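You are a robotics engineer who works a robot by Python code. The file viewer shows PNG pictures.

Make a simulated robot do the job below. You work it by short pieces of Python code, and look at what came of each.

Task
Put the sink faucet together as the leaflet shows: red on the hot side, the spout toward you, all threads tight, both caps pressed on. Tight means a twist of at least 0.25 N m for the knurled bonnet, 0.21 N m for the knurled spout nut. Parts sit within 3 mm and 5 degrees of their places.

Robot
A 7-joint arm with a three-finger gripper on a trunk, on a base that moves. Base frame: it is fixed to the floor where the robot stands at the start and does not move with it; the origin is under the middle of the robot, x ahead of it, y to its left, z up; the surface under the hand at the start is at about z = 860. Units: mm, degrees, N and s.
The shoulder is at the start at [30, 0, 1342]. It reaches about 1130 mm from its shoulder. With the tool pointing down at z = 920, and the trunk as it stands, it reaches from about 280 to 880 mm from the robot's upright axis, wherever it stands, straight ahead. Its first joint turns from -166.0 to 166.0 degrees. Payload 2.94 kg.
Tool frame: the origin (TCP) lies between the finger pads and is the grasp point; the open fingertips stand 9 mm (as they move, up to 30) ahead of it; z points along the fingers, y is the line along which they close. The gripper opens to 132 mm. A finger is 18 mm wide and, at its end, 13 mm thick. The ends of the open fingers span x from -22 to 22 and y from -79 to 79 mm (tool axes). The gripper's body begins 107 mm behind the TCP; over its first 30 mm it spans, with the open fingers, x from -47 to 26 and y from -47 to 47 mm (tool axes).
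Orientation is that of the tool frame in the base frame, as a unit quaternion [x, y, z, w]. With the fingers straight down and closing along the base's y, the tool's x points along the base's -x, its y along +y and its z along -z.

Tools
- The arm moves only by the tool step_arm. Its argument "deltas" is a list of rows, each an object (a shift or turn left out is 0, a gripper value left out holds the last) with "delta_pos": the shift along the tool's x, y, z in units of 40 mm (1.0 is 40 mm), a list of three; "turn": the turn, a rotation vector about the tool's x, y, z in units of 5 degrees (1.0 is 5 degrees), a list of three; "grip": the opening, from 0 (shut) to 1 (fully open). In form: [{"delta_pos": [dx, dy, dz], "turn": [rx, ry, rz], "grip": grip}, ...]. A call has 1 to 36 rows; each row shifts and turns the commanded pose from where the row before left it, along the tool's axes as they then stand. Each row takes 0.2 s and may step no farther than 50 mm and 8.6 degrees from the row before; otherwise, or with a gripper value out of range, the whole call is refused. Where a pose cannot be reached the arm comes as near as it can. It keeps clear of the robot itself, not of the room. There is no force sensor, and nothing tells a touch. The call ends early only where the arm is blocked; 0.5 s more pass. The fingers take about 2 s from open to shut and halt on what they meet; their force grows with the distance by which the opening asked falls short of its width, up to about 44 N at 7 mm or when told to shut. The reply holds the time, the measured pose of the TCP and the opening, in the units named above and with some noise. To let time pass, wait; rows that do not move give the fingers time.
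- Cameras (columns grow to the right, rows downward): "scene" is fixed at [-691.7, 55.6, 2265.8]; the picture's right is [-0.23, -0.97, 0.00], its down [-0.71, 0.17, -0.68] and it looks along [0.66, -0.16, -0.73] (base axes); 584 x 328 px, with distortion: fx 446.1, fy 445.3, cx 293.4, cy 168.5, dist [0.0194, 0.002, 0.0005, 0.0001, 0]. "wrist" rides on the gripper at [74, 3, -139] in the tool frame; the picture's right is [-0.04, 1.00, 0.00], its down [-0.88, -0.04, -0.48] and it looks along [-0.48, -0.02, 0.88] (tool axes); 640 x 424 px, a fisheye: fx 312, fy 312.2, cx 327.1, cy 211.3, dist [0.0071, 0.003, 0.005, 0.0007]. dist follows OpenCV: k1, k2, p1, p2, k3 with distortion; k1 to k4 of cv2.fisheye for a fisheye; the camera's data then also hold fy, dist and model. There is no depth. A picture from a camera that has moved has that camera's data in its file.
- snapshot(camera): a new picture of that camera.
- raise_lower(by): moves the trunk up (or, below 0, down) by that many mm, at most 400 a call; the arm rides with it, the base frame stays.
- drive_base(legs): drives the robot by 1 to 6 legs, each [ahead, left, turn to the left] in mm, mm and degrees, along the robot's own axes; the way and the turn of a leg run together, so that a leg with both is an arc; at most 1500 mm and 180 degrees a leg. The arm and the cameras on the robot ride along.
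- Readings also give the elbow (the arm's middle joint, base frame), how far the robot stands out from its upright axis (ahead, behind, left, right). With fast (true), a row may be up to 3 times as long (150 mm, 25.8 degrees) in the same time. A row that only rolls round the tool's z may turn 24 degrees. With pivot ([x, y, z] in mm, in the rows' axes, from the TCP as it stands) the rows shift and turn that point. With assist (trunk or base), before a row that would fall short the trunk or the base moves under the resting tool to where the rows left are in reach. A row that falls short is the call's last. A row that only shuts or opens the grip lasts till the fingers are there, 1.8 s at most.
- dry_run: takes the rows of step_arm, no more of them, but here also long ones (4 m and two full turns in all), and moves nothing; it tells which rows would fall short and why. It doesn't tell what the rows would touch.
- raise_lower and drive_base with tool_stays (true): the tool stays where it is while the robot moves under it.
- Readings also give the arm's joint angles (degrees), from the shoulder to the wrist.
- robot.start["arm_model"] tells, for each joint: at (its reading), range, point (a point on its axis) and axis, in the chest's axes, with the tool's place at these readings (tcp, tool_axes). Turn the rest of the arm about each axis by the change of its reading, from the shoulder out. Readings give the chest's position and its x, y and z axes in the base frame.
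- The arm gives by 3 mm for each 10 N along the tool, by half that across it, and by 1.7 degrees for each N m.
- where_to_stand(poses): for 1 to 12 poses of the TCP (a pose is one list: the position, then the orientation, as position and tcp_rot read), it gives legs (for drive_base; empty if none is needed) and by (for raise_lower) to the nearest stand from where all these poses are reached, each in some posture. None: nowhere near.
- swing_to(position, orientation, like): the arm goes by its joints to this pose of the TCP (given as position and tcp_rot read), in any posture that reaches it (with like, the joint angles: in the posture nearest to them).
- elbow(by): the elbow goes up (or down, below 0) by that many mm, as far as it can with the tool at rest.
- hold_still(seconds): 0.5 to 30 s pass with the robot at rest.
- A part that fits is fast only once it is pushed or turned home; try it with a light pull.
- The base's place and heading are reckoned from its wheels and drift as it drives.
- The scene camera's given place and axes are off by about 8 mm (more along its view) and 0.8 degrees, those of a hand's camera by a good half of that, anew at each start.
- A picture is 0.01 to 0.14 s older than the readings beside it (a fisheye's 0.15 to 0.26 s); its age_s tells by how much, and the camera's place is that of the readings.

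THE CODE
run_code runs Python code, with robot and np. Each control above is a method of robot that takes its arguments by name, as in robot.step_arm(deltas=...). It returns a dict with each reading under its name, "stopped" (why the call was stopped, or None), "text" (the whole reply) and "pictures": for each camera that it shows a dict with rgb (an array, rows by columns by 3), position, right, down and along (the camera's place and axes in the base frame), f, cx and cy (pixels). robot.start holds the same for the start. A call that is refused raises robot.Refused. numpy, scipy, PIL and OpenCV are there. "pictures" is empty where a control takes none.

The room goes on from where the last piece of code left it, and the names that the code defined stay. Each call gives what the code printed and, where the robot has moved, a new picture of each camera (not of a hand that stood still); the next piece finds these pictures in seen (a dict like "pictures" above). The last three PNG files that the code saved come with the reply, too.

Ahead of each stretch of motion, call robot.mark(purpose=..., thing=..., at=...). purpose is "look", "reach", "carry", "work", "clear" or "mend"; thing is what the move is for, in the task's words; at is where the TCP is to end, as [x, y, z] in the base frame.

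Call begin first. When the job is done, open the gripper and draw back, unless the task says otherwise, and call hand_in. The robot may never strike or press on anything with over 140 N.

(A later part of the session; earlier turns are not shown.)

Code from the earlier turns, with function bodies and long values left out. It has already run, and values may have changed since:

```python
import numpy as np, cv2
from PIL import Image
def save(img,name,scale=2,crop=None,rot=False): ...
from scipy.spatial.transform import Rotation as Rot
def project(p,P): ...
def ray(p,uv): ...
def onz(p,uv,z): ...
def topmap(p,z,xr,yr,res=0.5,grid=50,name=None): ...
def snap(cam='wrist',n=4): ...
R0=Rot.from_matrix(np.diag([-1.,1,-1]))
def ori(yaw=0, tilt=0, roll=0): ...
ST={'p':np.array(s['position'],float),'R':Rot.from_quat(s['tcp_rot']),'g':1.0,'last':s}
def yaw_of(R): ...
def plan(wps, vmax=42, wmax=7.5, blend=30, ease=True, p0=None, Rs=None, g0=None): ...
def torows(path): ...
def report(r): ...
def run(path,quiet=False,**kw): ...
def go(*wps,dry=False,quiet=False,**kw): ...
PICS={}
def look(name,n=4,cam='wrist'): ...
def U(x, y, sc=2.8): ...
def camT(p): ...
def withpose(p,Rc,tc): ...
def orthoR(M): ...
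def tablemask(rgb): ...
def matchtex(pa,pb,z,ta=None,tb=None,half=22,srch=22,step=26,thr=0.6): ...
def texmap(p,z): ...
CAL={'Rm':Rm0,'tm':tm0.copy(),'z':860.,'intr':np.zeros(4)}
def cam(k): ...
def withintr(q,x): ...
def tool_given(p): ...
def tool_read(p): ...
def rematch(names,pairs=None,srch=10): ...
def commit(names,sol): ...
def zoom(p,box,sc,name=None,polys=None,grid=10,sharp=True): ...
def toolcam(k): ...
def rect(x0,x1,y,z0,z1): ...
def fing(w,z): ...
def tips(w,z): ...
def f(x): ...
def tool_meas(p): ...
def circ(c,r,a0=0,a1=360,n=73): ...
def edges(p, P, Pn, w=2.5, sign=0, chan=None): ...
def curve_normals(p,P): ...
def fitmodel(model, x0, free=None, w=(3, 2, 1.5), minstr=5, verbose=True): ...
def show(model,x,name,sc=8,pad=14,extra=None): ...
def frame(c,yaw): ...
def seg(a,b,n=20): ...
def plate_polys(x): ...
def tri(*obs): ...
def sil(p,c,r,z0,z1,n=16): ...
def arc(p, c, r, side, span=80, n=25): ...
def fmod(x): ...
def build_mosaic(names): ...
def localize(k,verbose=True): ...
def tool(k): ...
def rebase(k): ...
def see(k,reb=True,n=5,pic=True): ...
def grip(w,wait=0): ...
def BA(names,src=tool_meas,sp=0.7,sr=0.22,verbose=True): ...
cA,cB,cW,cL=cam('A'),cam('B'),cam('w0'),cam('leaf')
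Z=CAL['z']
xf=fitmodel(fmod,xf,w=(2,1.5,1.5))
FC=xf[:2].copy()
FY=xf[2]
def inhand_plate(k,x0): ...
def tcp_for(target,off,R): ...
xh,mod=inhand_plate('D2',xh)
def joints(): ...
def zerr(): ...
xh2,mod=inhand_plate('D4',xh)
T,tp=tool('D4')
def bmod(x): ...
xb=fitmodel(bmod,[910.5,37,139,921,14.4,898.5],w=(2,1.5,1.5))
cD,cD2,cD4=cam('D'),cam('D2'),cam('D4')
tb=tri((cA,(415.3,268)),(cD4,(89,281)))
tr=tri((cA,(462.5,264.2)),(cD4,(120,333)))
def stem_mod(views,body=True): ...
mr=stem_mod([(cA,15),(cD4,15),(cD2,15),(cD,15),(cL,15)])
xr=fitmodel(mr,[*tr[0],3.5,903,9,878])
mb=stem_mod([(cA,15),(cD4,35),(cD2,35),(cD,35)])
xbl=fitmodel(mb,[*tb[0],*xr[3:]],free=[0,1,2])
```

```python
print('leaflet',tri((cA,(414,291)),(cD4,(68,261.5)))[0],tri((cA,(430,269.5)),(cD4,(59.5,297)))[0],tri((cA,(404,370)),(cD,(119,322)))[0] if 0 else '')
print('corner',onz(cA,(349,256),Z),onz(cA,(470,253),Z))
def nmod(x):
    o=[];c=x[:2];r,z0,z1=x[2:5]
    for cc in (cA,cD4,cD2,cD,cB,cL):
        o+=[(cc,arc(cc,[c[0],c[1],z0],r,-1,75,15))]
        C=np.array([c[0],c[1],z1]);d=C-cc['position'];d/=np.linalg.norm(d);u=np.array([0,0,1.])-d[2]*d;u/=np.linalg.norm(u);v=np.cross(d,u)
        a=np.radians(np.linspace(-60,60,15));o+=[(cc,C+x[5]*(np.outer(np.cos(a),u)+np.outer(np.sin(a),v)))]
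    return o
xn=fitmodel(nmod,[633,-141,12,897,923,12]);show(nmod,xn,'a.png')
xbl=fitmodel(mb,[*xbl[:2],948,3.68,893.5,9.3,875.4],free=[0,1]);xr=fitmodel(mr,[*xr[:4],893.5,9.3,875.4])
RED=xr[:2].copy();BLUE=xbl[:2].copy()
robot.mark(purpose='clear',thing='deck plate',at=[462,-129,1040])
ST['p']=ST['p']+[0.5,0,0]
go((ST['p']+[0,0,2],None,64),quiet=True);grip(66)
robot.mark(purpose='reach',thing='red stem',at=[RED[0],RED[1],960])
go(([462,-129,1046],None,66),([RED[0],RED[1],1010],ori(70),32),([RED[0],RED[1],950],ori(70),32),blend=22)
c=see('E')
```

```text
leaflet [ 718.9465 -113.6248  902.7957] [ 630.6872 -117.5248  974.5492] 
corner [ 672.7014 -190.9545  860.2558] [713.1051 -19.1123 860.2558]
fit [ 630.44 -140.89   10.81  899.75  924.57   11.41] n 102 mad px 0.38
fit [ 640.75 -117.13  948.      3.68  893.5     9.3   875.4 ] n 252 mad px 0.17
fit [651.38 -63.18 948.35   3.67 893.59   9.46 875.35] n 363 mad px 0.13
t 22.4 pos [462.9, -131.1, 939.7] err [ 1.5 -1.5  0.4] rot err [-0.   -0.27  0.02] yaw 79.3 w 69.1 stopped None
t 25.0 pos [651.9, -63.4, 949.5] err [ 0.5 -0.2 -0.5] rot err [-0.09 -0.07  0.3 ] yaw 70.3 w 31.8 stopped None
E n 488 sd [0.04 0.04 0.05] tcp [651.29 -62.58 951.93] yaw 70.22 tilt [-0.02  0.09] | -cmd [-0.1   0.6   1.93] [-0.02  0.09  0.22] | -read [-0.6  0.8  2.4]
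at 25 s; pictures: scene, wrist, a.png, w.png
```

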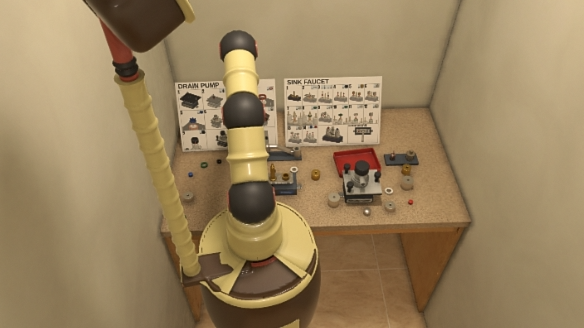

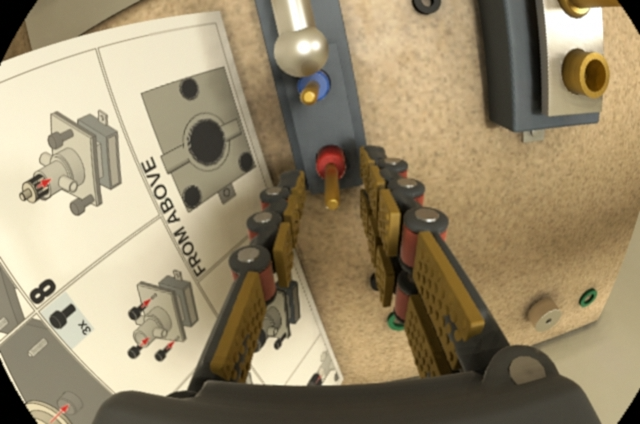

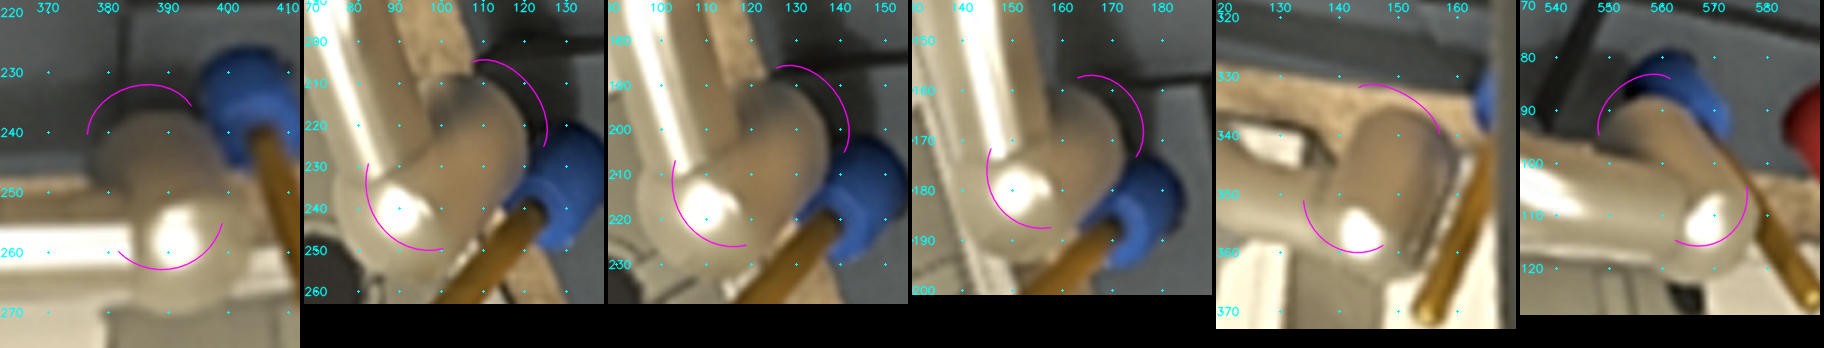

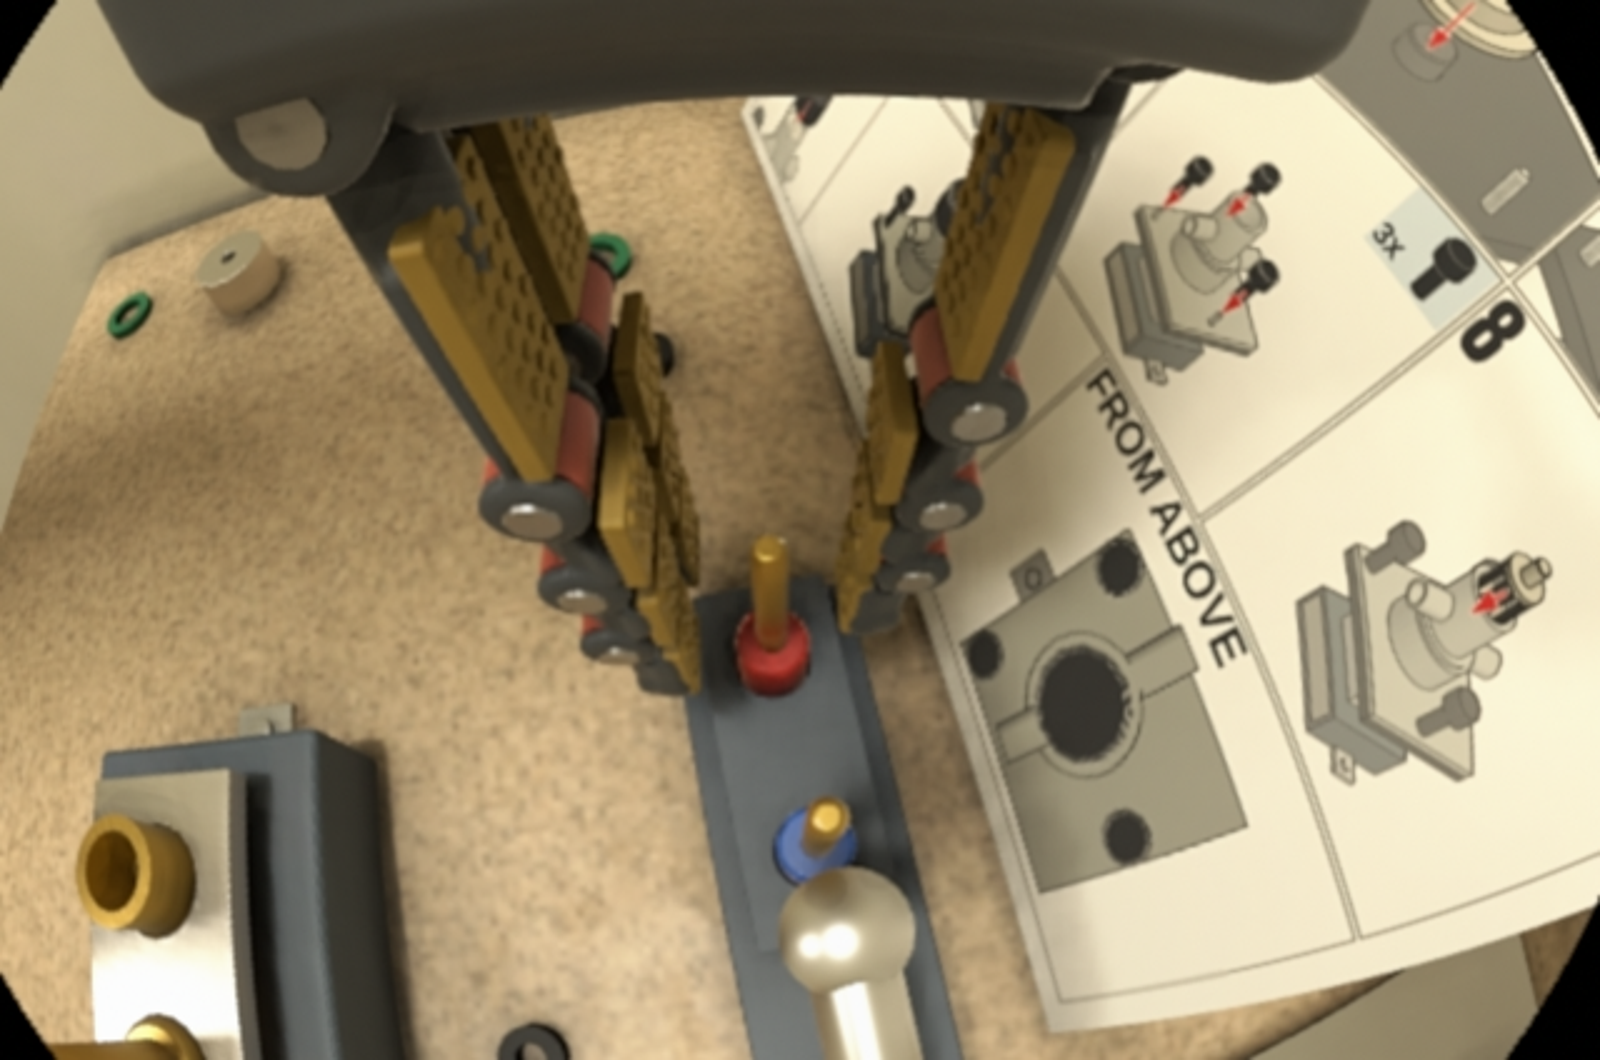

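```python
look('E1',3);cE=localize('E1');print(PICS['E1']['position'],PICS['E']['rawcam'][0]['position'],PICS['E']['rawcam'][-1]['position'],[c['age_s'] for c in PICS['E']['rawcam']])
joints()
def nmod(x):
    o=[];c=x[:2];r,z0,z1=x[2:5]
    for cc in (cA,cD4,cD2,cD,cB,cE):
        if cc is not cE: o+=[(cc,arc(cc,[c[0],c[1],z0],r,-1,75,15))]
        C=np.array([c[0],c[1],z1]);d=C-cc['position'];d/=np.linalg.norm(d);u=np.array([0,0,1.])-d[2]*d;u/=np.linalg.norm(u);v=np.cross(d,u)
        a=np.radians(np.linspace(-60,60,15)*(2 if cc is cE else 1));o+=[(cc,C+x[5]*(np.outer(np.cos(a),u)+np.outer(np.sin(a),v)))]
    return o
xn=fitmodel(nmod,[632,-141,12,908,933,12]);show(nmod,xn,'a.png')
zoom(cE,(280,20,380,220),5,'b.png',polys=[it[1] for it in stem_mod([(cE,10)])(xr)+stem_mod([(cE,10)])(xbl)])
```

```text
E1 n 487 sd [0.03 0.04 0.05] tcp [651.29 -62.57 951.93] yaw 70.22 tilt [-0.02  0.09] | -cmd [ 0.    0.01 -0.  ] [-0.  0.  0.] | -read [-0.6  0.8  2.4]
[ 626.  -132.4 1088.3] [ 626.  -132.4 1088.3] [ 626.  -132.4 1088.3] [0.192, 0.192, 0.192, 0.192, 0.192]
   j [5.9, 44.0, 22.5, 83.6, 0.1, 29.6, -76.3] chest [8.9, 1.0, 1346.0] [0.006, 0.0002, 1.0]
fit [ 636.98 -139.15   11.89  900.85  924.41   14.74] n 142 mad px 0.28
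at 25 s; pictures: a.png, b.png
```

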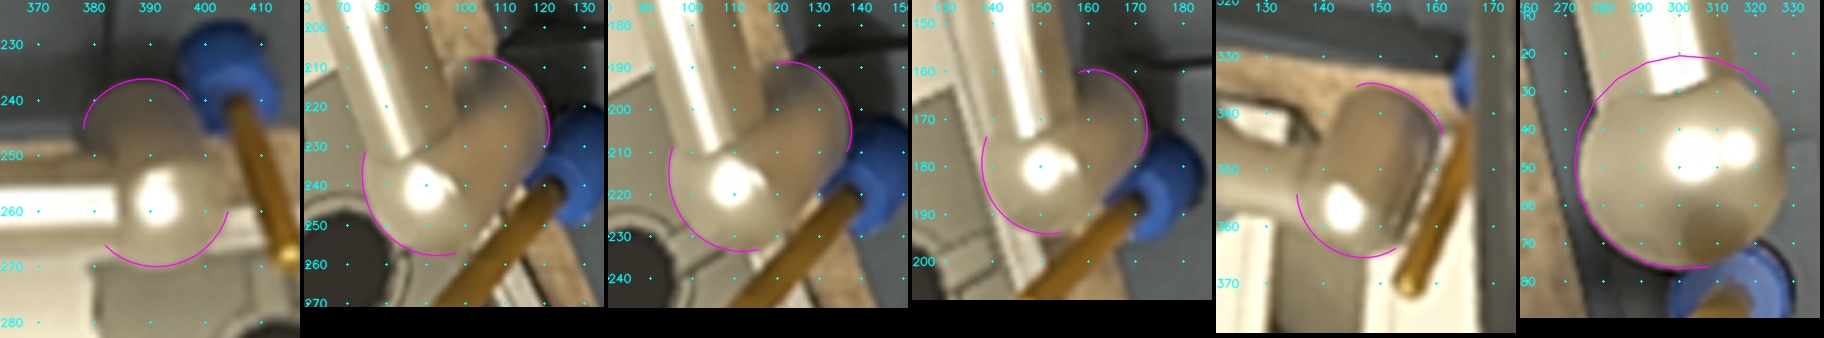

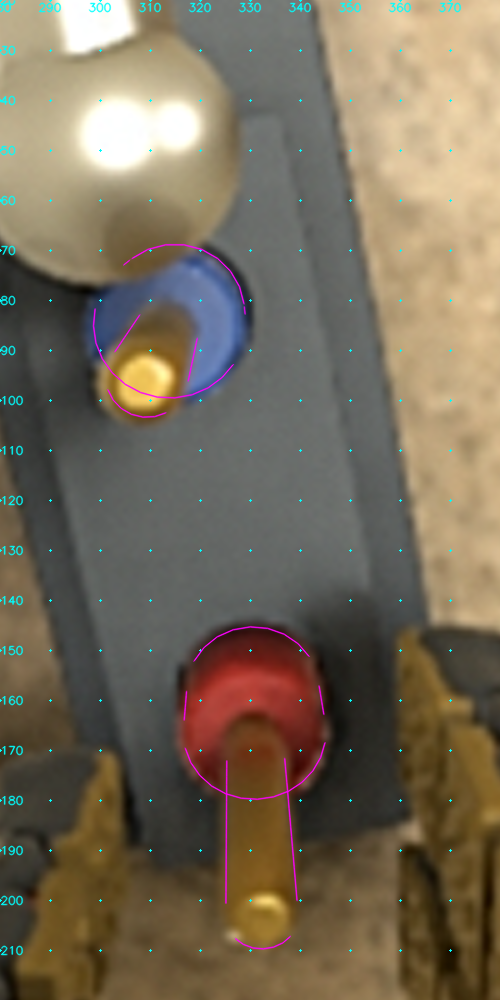

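```python
def grip(w,wait=1):
    ST['g']=w/132.
    r=robot.step_arm(deltas=[{'grip':ST['g']}]+[{}]*wait);report(r);return r
robot.mark(purpose='reach',thing='red stem',at=[RED[0],RED[1],914])
go(([RED[0],RED[1],914],None,32),vmax=20)
grip(10)
c=see('E2',pic=False,reb=False)
zoom(c,(280,110,390,330),4.5,'a.png',polys=[it[1] for it in stem_mod([(c,10)])(xr)])
```

```text
t 26.1 pos [653.8, -65.7, 911.5] err [ 2.4 -2.5 -2.5] rot err [-0.07 -0.15  0.09] yaw 70.3 w 31.8 stopped None
t 27.5 pos [654.1, -65.2, 911.0] err [ 2.7 -2.  -3. ] rot err [ 0.02 -0.09 -0.42] yaw 69.8 w 18.8 stopped None
E2 n 351 sd [0.04 0.04 0.05] tcp [651.59 -63.47 911.67] yaw 69.70 tilt [-0.04 -0.1 ] | -cmd [ 0.2  -0.29 -2.33] [-0.02 -0.19 -0.51] | -read [-2.5  1.7  0.7]
at 28 s; pictures: scene, wrist, a.png
```

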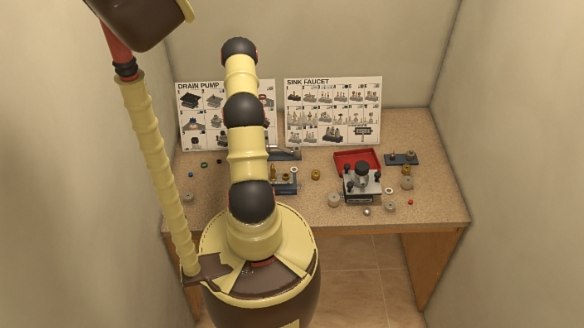

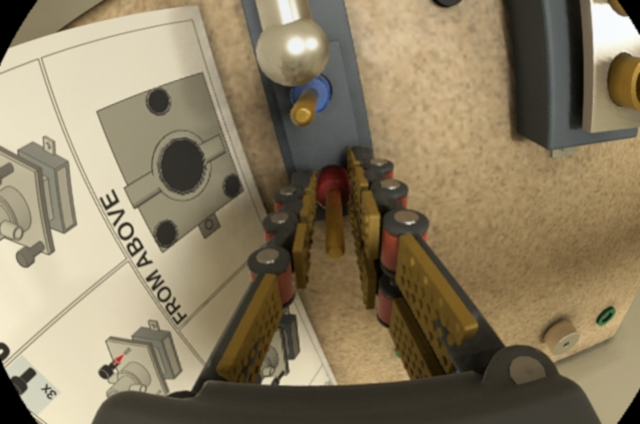

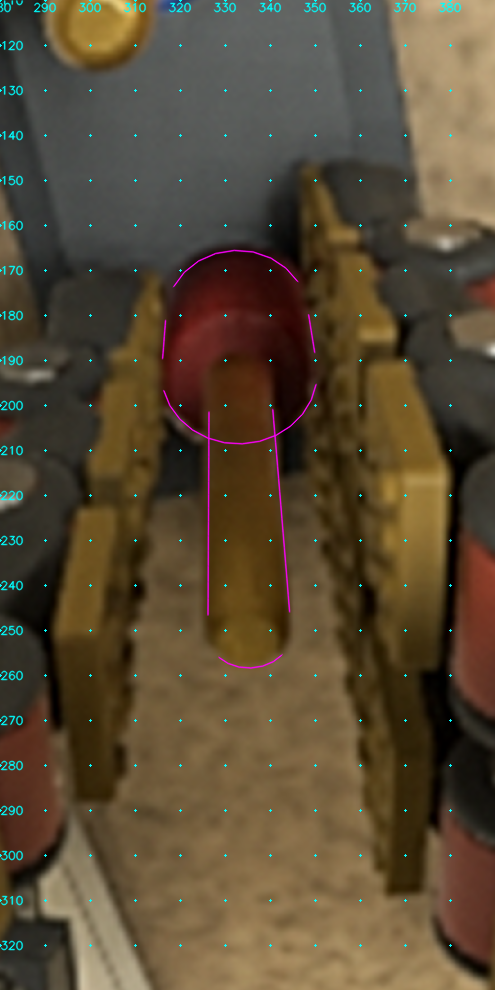

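```python
def go(*wps,dry=False,quiet=False,settle=2,**kw):
    path=plan(wps,**kw);path=path+[path[-1]]*settle
    if dry:
        print(len(path),robot.dry_run(deltas=torows(path[:36]))['text']); return
    return run(path,quiet=quiet)
rebase('E2')
F=frame([FC[0],FC[1],0],FY);HOT=F([0,50.8,0])[:2];COLD=F([0,-50.8,0])[:2];print(HOT,COLD)
robot.mark(purpose='carry',thing='red stem',at=[HOT[0],HOT[1],964])
go(([ST['p'][0],ST['p'][1],945],None),([600,-66,1000],None),([HOT[0],HOT[1],1005],ori(70)),([HOT[0],HOT[1],992],None),blend=18,vmax=35)
c=see('F',pic=False)
zoom(c,(280,110,390,290),5.5,'a.png',polys=[circ([*HOT,934.2],r) for r in (10,14.6)])
```

```text
[471.3714 -78.784 ] [ 452.6209 -178.6388]
t 30.0 pos [472.3, -82.7, 994.2] err [ 0.9 -3.9  2.2] rot err [ 0.04 -0.25  0.37] yaw 70.4 w 18.8 stopped None
F n 693 sd [0.04 0.03 0.02] tcp [471.44 -79.41 992.85] yaw 70.27 tilt [-0.04 -0.22] | -cmd [ 0.07 -0.62  0.85] [-0.04 -0.22  0.27] | -read [-0.9  3.3 -1.3]
at 30 s; pictures: scene, wrist, a.png
```

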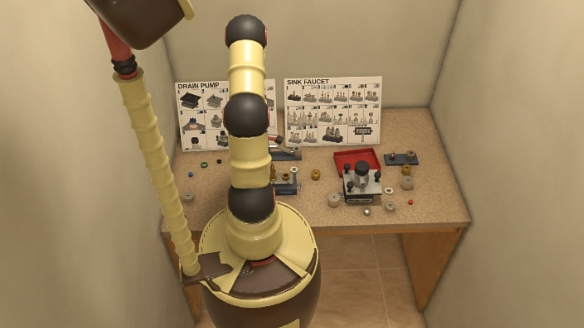

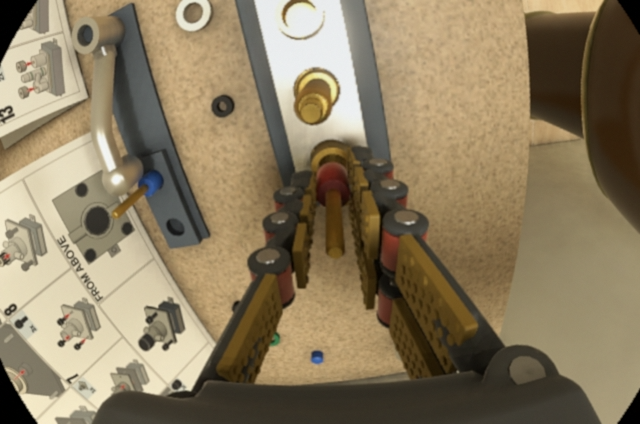

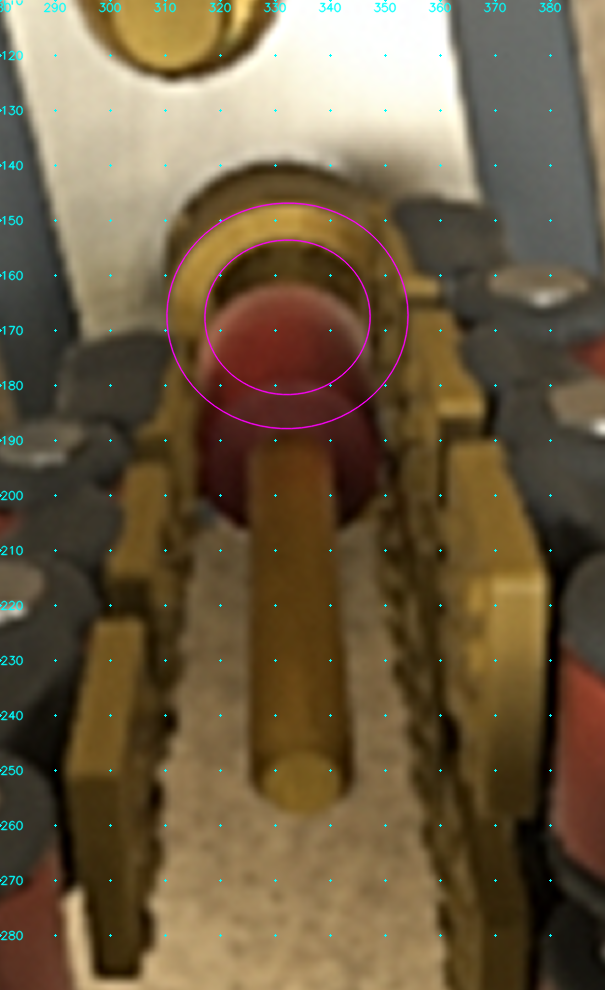

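```python
def partcam(k,x):
    # camera in the frame of a held part (z up); x = offset in tool (3) + tilt (2)
    Rp=Rot.from_rotvec([x[3],x[4],0],degrees=True)*R0
    return withpose(PICS[k],(Rp.inv()*CAL['Rm']).as_matrix(),Rp.inv().apply(CAL['tm']-x[:3]))
def p2tool(x,P): return (Rot.from_rotvec([x[3],x[4],0],degrees=True)*R0).apply(P)+x[:3]
def p2w(k,x,P): T,tp=tool(k);return T.apply(p2tool(x,P))+tp
def stem_hand(k):
    def mod(x):
        c=partcam(k,x);rr,rb,L=x[5:8]
        return [(c,P) for P in sil(c,[0,0],rr,12,50)]+[(c,arc(c,[0,0,54.0],rr,1,50,7)),(c,arc(c,[0,0,-L],rb,-1,55,15)),(c,arc(c,[0,0,0],rr,-1,50,7)),(c,arc(c,[0,0,0],rb,-1,50,9)),(c,circ([0,0,-0.3],rb,25,55,6)),(c,circ([0,0,-0.3],rb,-55,-25,6))]
    return mod
def show1(model,x,name,sc=8,pad=14):
    its=model(x);c=its[0][0];pl=[it[1] for it in its];u=project(c,np.concatenate(pl));b=np.r_[u.min(0)-pad,u.max(0)+pad].astype(int)
    return zoom(c,b,min(sc,1000/(b[3]-b[1])),name,polys=pl)
T,tp=tool('E2');print('at pick',T.inv().apply(np.r_[RED,893.6]-tp))
xs=fitmodel(stem_hand('F'),[0,0,18.1,0,0,3.6,9.3,24],free=[0,1,3,4,5,7],minstr=2);show1(stem_hand('F'),xs,'a.png')
print('stem bottom',p2w('F',xs,[0,0,-xs[7]]),'in tool',p2tool(xs,[0,0,-xs[7]]),HOT)
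cF=cam('F');cE=cam('E')
def fmod2(x):
    o=fmod(x);F=frame([x[0],x[1],0],x[2]);zs,sp,ro,ri,rp,zp,rt,zt=x[3:11];h=F([0,sp,zs]);c=F([0,-sp,zs])
    o+=[(cE,circ(h,ri)),(cE,arc(cE,h,ro,1,90)),(cF,arc(cF,h,ri,-1,50)),(cF,arc(cF,h,ro,-1,50))]
    o+=[(cc,P) for cc in (cD2,cD4) for P in sil(cc,x[:2],rp,955,zp-5)]+[(cc,arc(cc,[x[0],x[1],zt],rt,1,70,9)) for cc in (cD2,cD4,cF)]+[(cF,arc(cF,[x[0],x[1],zp],rp,1))]
    return o
xf[10]=1001
xf=fitmodel(fmod2,xf,w=(2,1.5,1.5));show(fmod2,xf,'b.png')
```

```text
at pick [-0.1991  0.3236 18.0735]
fit [-0.97 -0.03 18.1   0.07 -1.52  3.91  9.3  30.5 ] n 79 mad px 0.19
stem bottom [472.2794 -77.7908 944.2605] in tool [-1.7733 -0.0637 48.5942] [471.3714 -78.784 ]
fit [ 461.85 -128.68  -10.74  934.26   50.99   14.59   10.11    8.85  985.55    5.33 1001.  ] n 713 mad px 0.13
at 30 s; pictures: a.png, b.png
```

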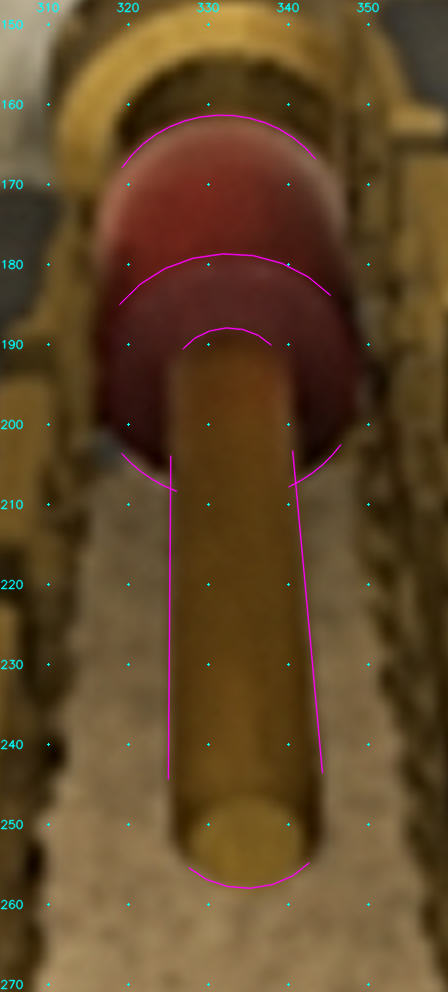

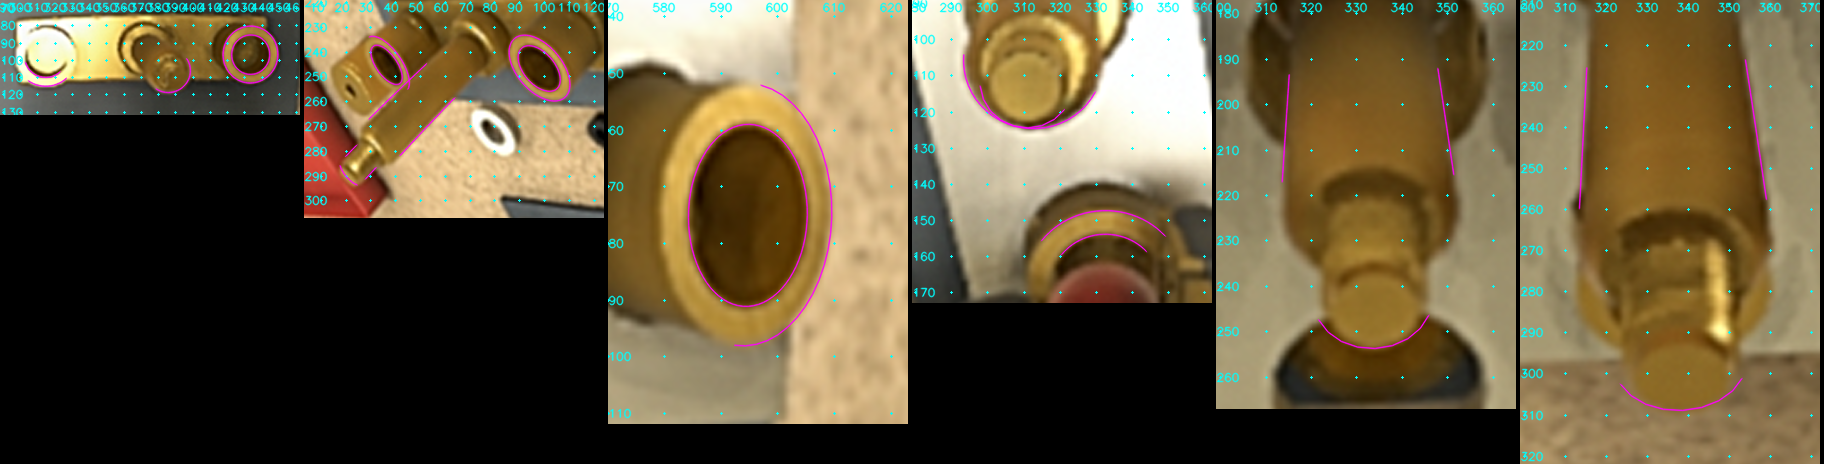

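```python
FC=xf[:2].copy();FY=xf[2];F=frame([FC[0],FC[1],0],FY);HOT=F([0,50.85,0])[:2];COLD=F([0,-50.85,0])[:2];print(HOT,COLD)
xs=fitmodel(stem_hand('F'),[-0.2,0.1,18.1,0,0,3.6,9.3,25],free=[7],minstr=2)
def aim(k,off,target,z):
    # next commanded position so that the point off (tool frame) comes over target; z is the TCP height
    T,tp=tool(k);e=np.array(target[:2])-(T.apply(off)+tp)[:2]
    print('off by',(-e).round(2),'point z %.1f'%(T.apply(off)+tp)[2])
    return np.r_[ST['p'][:2]+e,ST['p'][2]+z-tp[2]]
off=p2tool(xs,[0,0,-xs[7]])
go((aim('F',off,HOT,934.3+2.5+off[2]),None),vmax=12)
c=see('F2',pic=False,reb=False);aim('F2',off,HOT,0)
zoom(c,(290,130,380,230),9,'a.png',polys=[circ([*HOT,934.2],r) for r in (10,14.6)])
```

```text
[471.3209 -78.72  ] [ 452.3705 -178.6388]
fit [-0.2   0.1  18.1   0.    0.    3.6   9.3  26.18] n 79 mad px 0.57
off by [ 0.26 -0.49] point z 948.6
t 30.7 pos [473.1, -81.2, 981.5] err [ 1.9 -2.3  0.4] rot err [ 0.08 -0.04  0.1 ] yaw 70.4 w 18.8 stopped None
F2 n 676 sd [0.04 0.03 0.02] tcp [470.95 -79.41 981.41] yaw 70.24 tilt [-0.05 -0.29] | -cmd [-0.23 -0.5   0.34] [-0.01 -0.07 -0.02] | -read [-2.2  1.8 -0.1]
off by [-0.18 -0.51] point z 937.1
at 31 s; pictures: scene, wrist, a.png
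```

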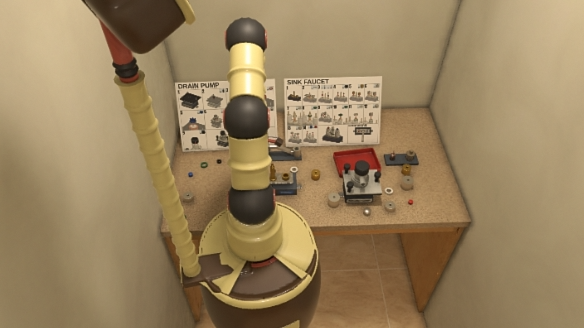

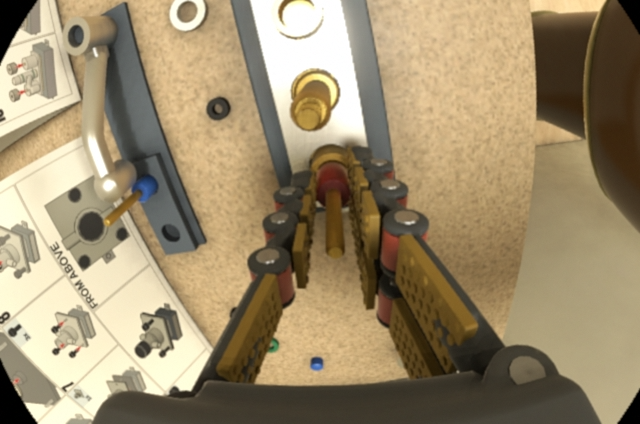

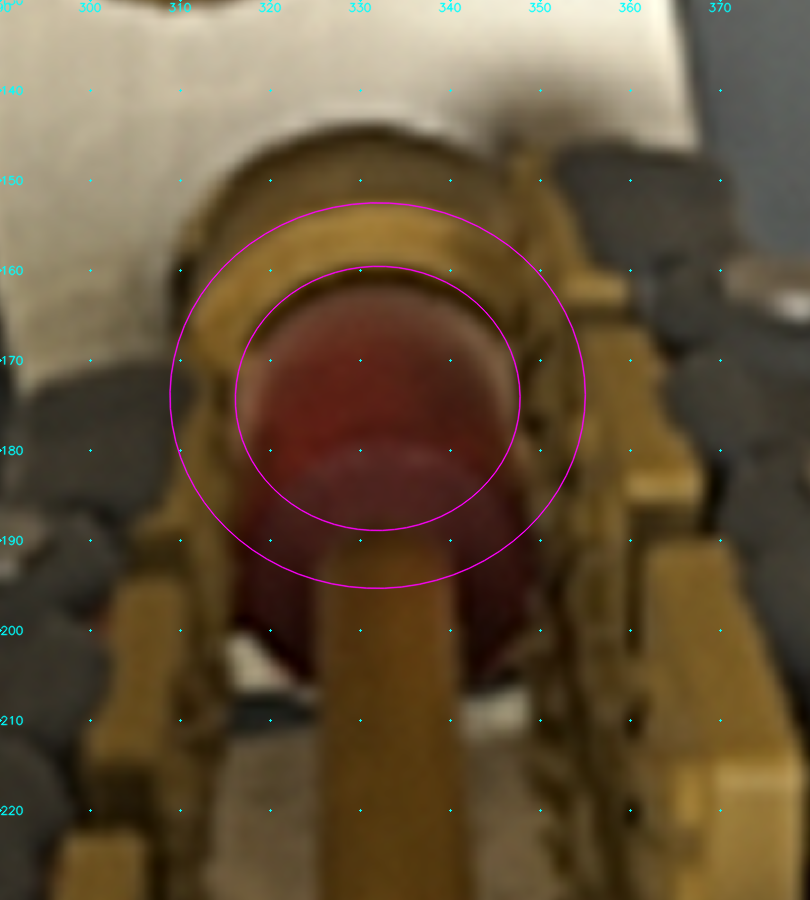

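```python
z0=zerr()
go((aim('F2',off,HOT,974.5),None),settle=0)
if zerr()-z0<1.6:
    go((ST['p']+[0,0,-10.3],None),vmax=8)
c=see('F3',pic=False,reb=False);aim('F3',off,HOT,0)
zoom(c,(290,130,380,270),7,'a.png',polys=[circ([*HOT,934.2],r) for r in (10,14.6)])
```

```text
off by [-0.18 -0.51] point z 937.1
t 31.3 pos [471.9, -80.1, 974.5] err [ 0.5 -1.7  0.3] rot err [ 0.08 -0.04  0.1 ] yaw 70.4 w 18.8 stopped None
t 32.4 pos [473.1, -79.5, 963.5] err [ 1.7 -1.1 -0.4] rot err [ 0.08 -0.04  0.1 ] yaw 70.4 w 18.8 stopped None
F3 n 634 sd [0.04 0.03 0.02] tcp [471.26 -79.03 963.22] yaw 70.23 tilt [-0.02 -0.26] | -cmd [-0.1  -0.62 -0.64] [ 0.02 -0.04 -0.03] | -read [-1.8  0.5 -0.3]
off by [ 0.11 -0.1 ] point z 918.9
at 32 s; pictures: scene, wrist, a.png
```

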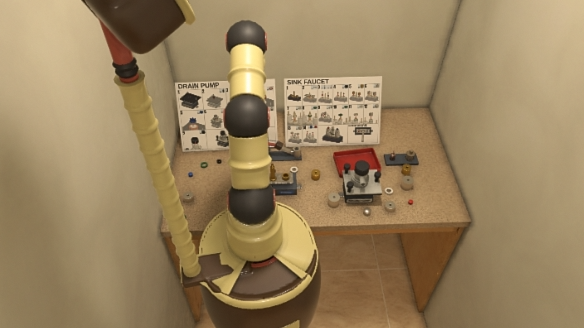

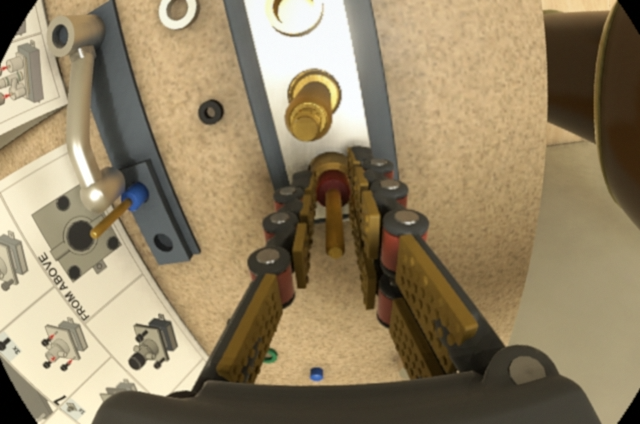

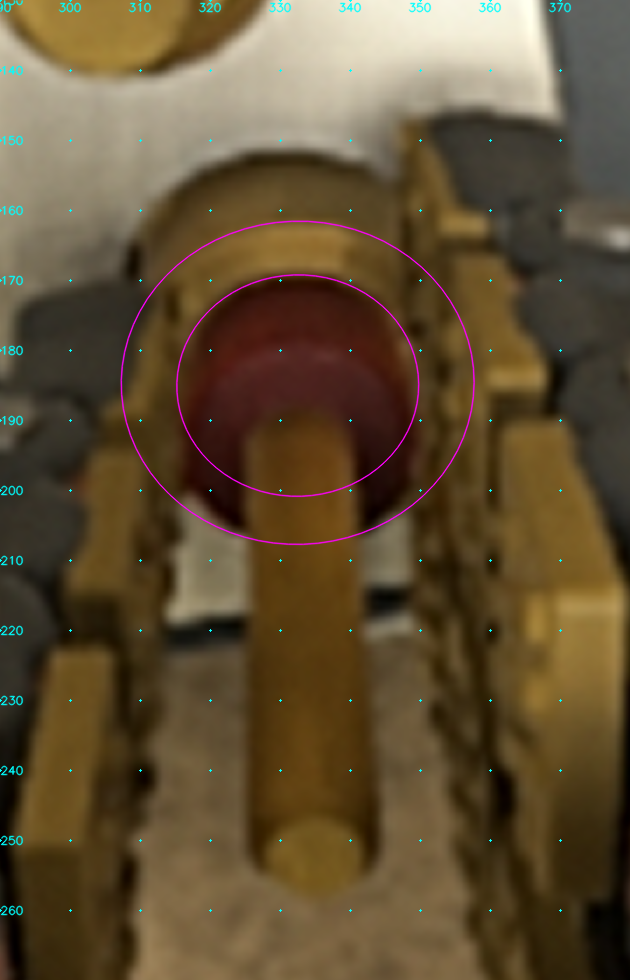

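```python
rebase('F3')
robot.mark(purpose='clear',thing='red stem',at=[HOT[0],HOT[1],965])
go((ST['p']+[0,0,1.5],None,30),settle=4)
c=see('F4',pic=False,reb=False)
def seated_stem(k,C):
    c=cam(k)
    def mod(x):
        z=x[0];return [(c,arc(c,[C[0],C[1],z+54.0],3.6,1,50,7)),(c,arc(c,[C[0],C[1],z],3.6,-1,50,7)),(c,circ([C[0],C[1],z-0.3],9.3,25+70,55+70,6)),(c,circ([C[0],C[1],z-0.3],9.3,-55+70,-25+70,6))]
    return mod
zoom(c,(290,130,380,270),7,'a.png',polys=[circ([*HOT,934.2],r) for r in (10,14.6)]+[circ([*HOT,z],3.6) for z in (999,990)])
```

```text
t 34.4 pos [472.3, -81.0, 965.0] err [ 1.  -2.   0.3] rot err [-0.01  0.1  -0.02] yaw 70.2 w 29.6 stopped None
F4 n 625 sd [0.04 0.03 0.02] tcp [471.4  -79.2  964.79] yaw 70.25 tilt [-0.07 -0.05] | -cmd [ 0.14 -0.17  0.06] [-0.05  0.21  0.02] | -read [-0.9  1.8 -0.2]
at 34 s; pictures: scene, wrist, a.png
```

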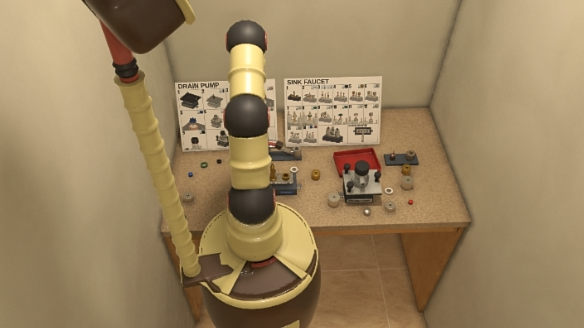

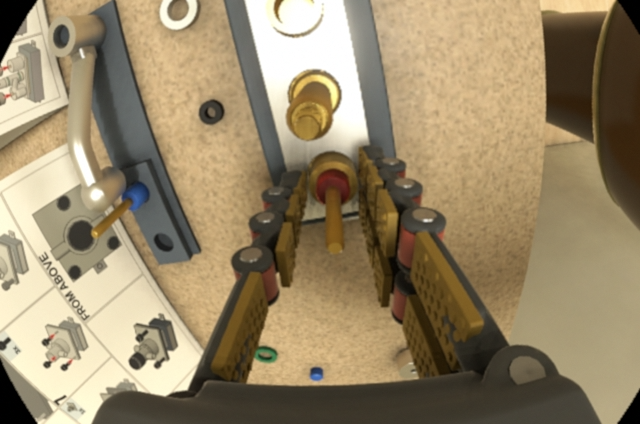

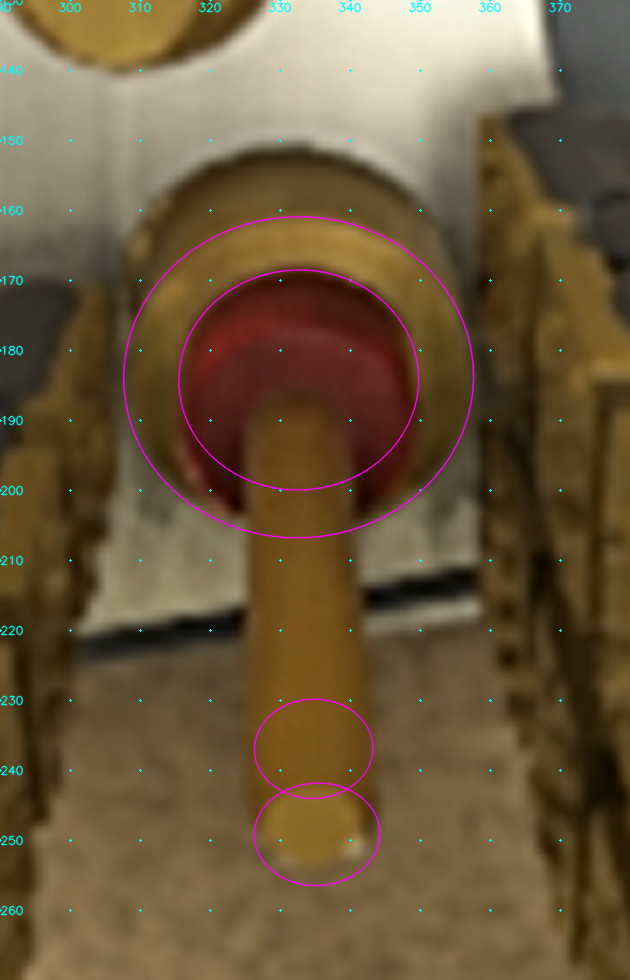

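```python
cF2,cF3,cF4=cam('F2'),cam('F3'),cam('F4')
def dmod(x):
    o=[(cc,arc(cc,[*COLD,x[0]],x[1],1,50),dict(sign=0)) for cc in (cD2,cD4,cA,cF)]+[(cA,arc(cA,[*HOT,x[0]],x[1],1,60))]
    return o
ims=[]
for cc,C in ((cD2,COLD),(cD4,COLD),(cF,COLD),(cA,COLD),(cA,HOT),(cD,HOT)):
    u=project(cc,[*C,934]);b=np.r_[u-24,u+24].astype(int)
    ims.append(zoom(cc,(b[0],b[1],b[0]+48,b[1]+48),12,polys=[arc(cc,[*C,934.3],10,1,40),(arc(cc,[*C,917],10,1,40),(0,0,255)),(arc(cc,[*C,910],10,1,40),(0,200,0))],grid=0))
Image.fromarray(np.concatenate([np.concatenate(ims[:3],1),np.concatenate(ims[3:],1)],0)).save('a.png')
for k,uv in (('F3',(335,252.3)),('F4',(335,248.4))):
    cc=cam(k);zs=np.arange(990,1005,0.1);u=project(cc,np.c_[np.tile(HOT,(len(zs),1)),zs]);print(k,zs[np.abs(u[:,1]-uv[1]).argmin()])
```

```text
F3 999.6000000000022
F4 998.4000000000019
at 34 s; pictures: a.png
```

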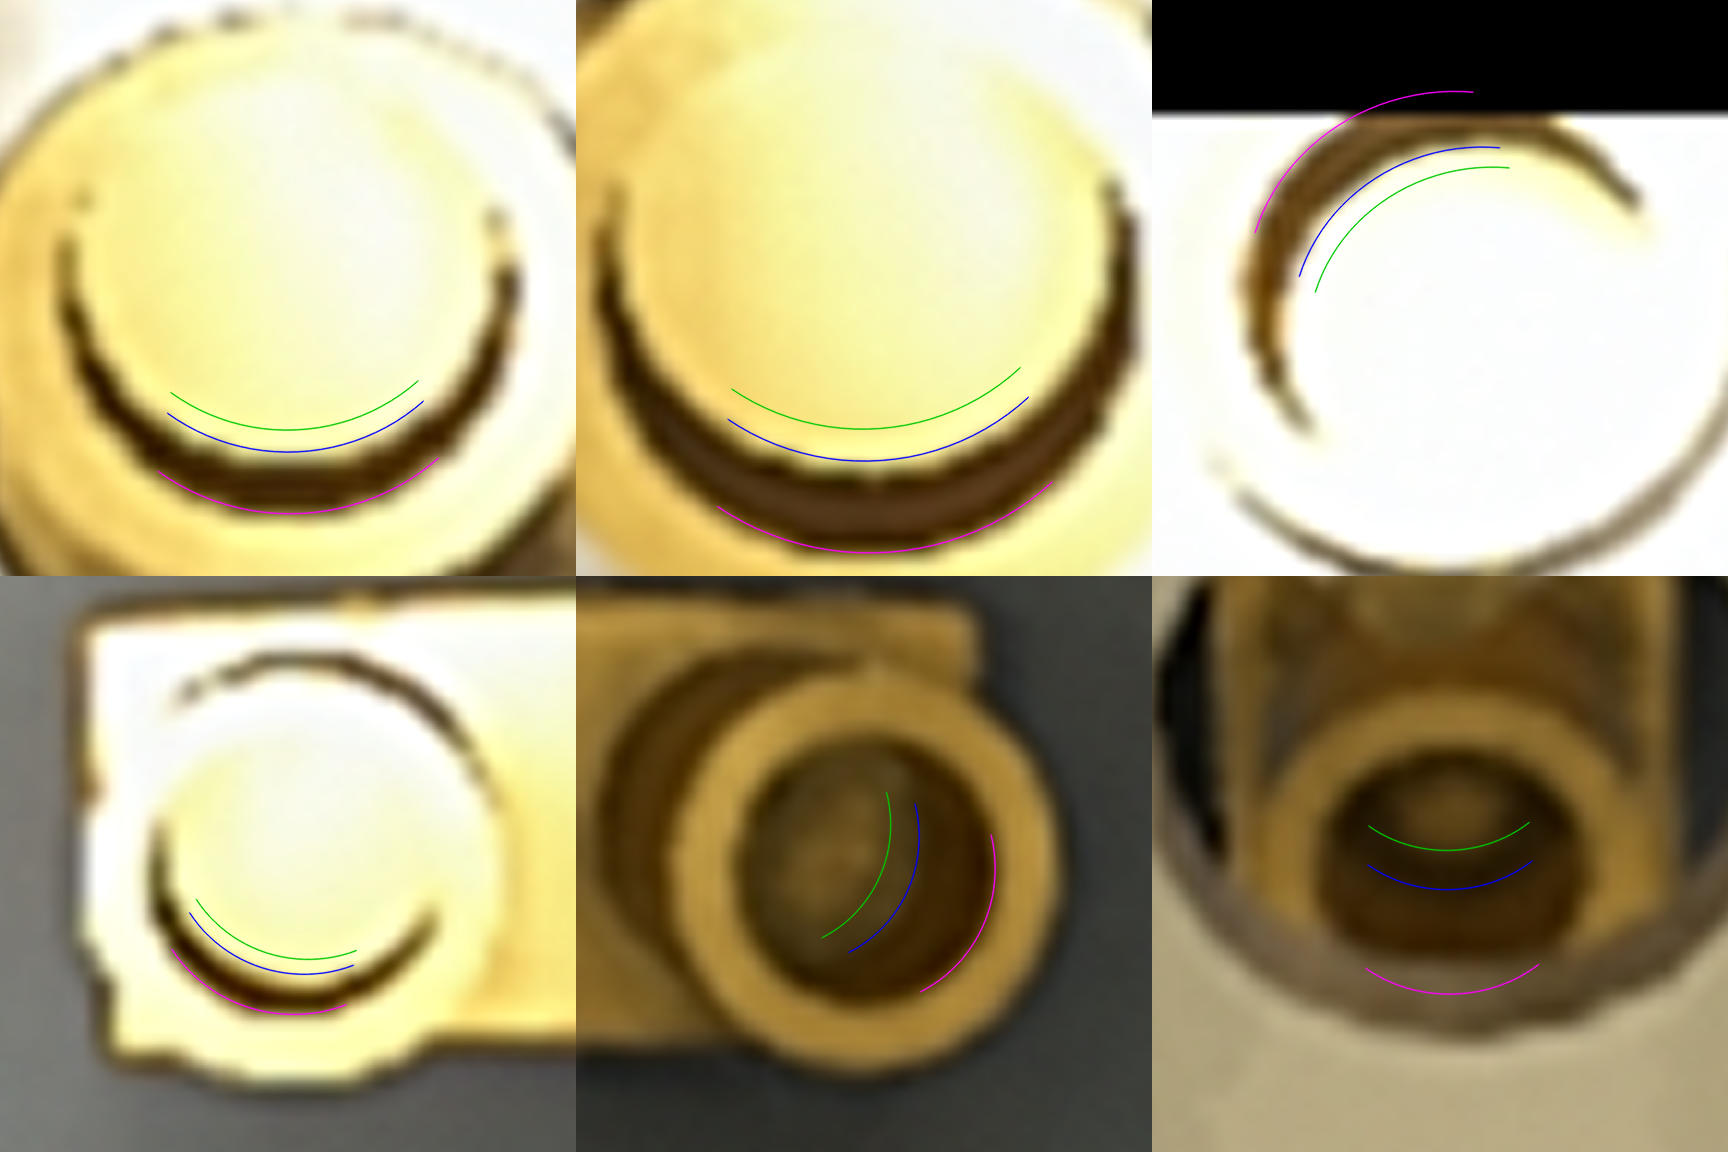

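```python
rebase('F4')
Rb=ori(66);gb=tcp_for([*BLUE,0],np.array([6.5,0,0]),Rb)[:2]
robot.mark(purpose='reach',thing='blue stem',at=[gb[0],gb[1],914])
go(([HOT[0],HOT[1],1042],None),([gb[0],gb[1],1020],Rb),([gb[0],gb[1],972],Rb,29),blend=20)
c=see('G',pic=False)
T,tp=tool('G');print('stem in tool',T.inv().apply(np.r_[BLUE,893.6]-tp),'ball',T.inv().apply(np.r_[xn[:2],924.4]-tp))
zoom(c,(270,90,400,250),6,'a.png',polys=[it[1] for it in stem_mod([(c,10)])(xbl)])
```

```text
t 36.9 pos [644.3, -111.5, 971.0] err [ 0.9 -0.3 -1. ] rot err [-0.23 -0.28  0.17] yaw 66.2 w 30.1 stopped None
G n 467 sd [0.04 0.04 0.05] tcp [ 641.89 -110.38  972.44] yaw 66.06 tilt [-0.23 -0.26] | -cmd [-1.51  0.81  0.44] [-0.23 -0.26  0.06] | -read [-2.4  1.1  1.4]
stem in tool [ 6.4853 -1.2407 78.8606] ball [28.2034 -6.9079 48.1334]
at 37 s; pictures: scene, wrist, a.png
```

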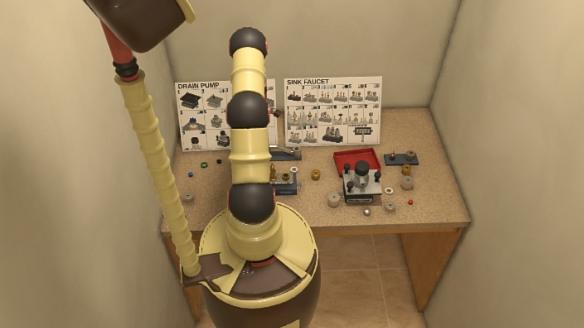

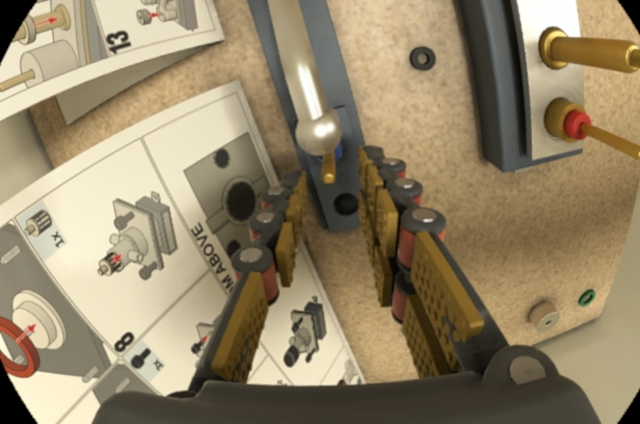

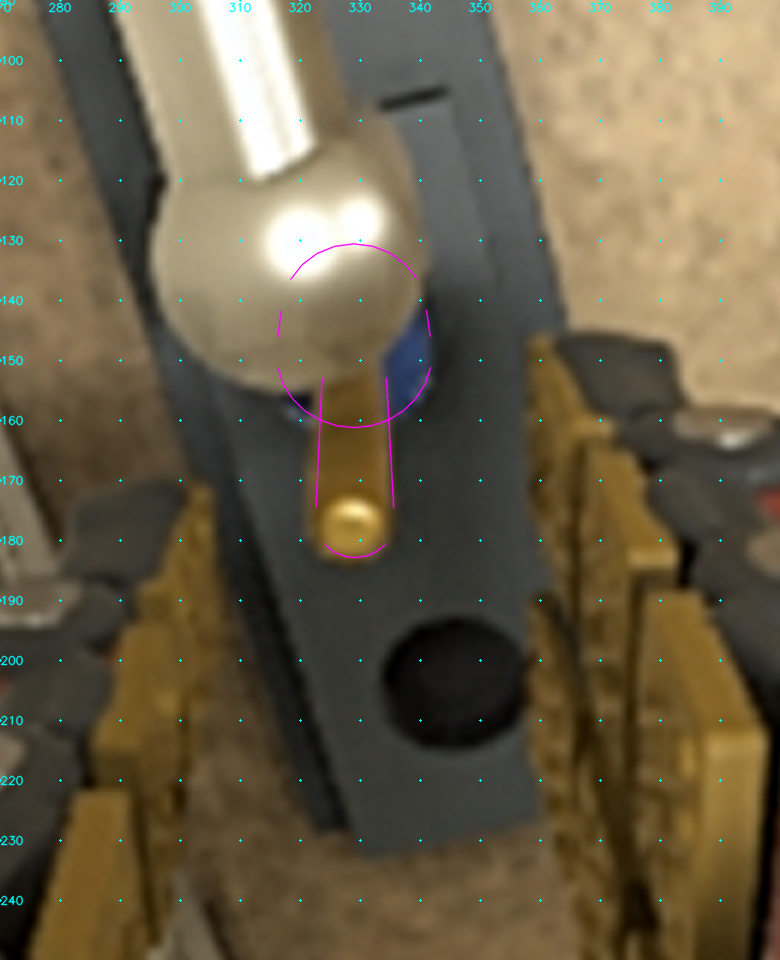

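```python
go((aim('G',np.array([6.5,0,29]),BLUE,913.3),None),vmax=20)
c=see('G2',pic=False,reb=False)
T,tp=tool('G2');print('stem in tool',T.inv().apply(np.r_[BLUE,893.6]-tp))
zoom(c,(270,110,400,270),6,'a.png',polys=[it[1] for it in stem_mod([(c,10)])(xbl)])
```

```text
off by [-1.37  0.69] point z 943.5
t 38.4 pos [644.1, -113.0, 912.0] err [ 0.8 -1.9 -1.3] rot err [ 0.01 -0.02  0.11] yaw 66.2 w 30.1 stopped None
G2 n 286 sd [0.05 0.04 0.07] tcp [ 643.02 -111.6   912.31] yaw 66.04 tilt [-0.19 -0.18] | -cmd [-0.24 -0.53 -0.99] [ 0.04  0.08 -0.02] | -read [-1.1  1.4  0.3]
stem in tool [ 5.9369 -0.1001 18.7182]
at 38 s; pictures: scene, wrist, a.png
```

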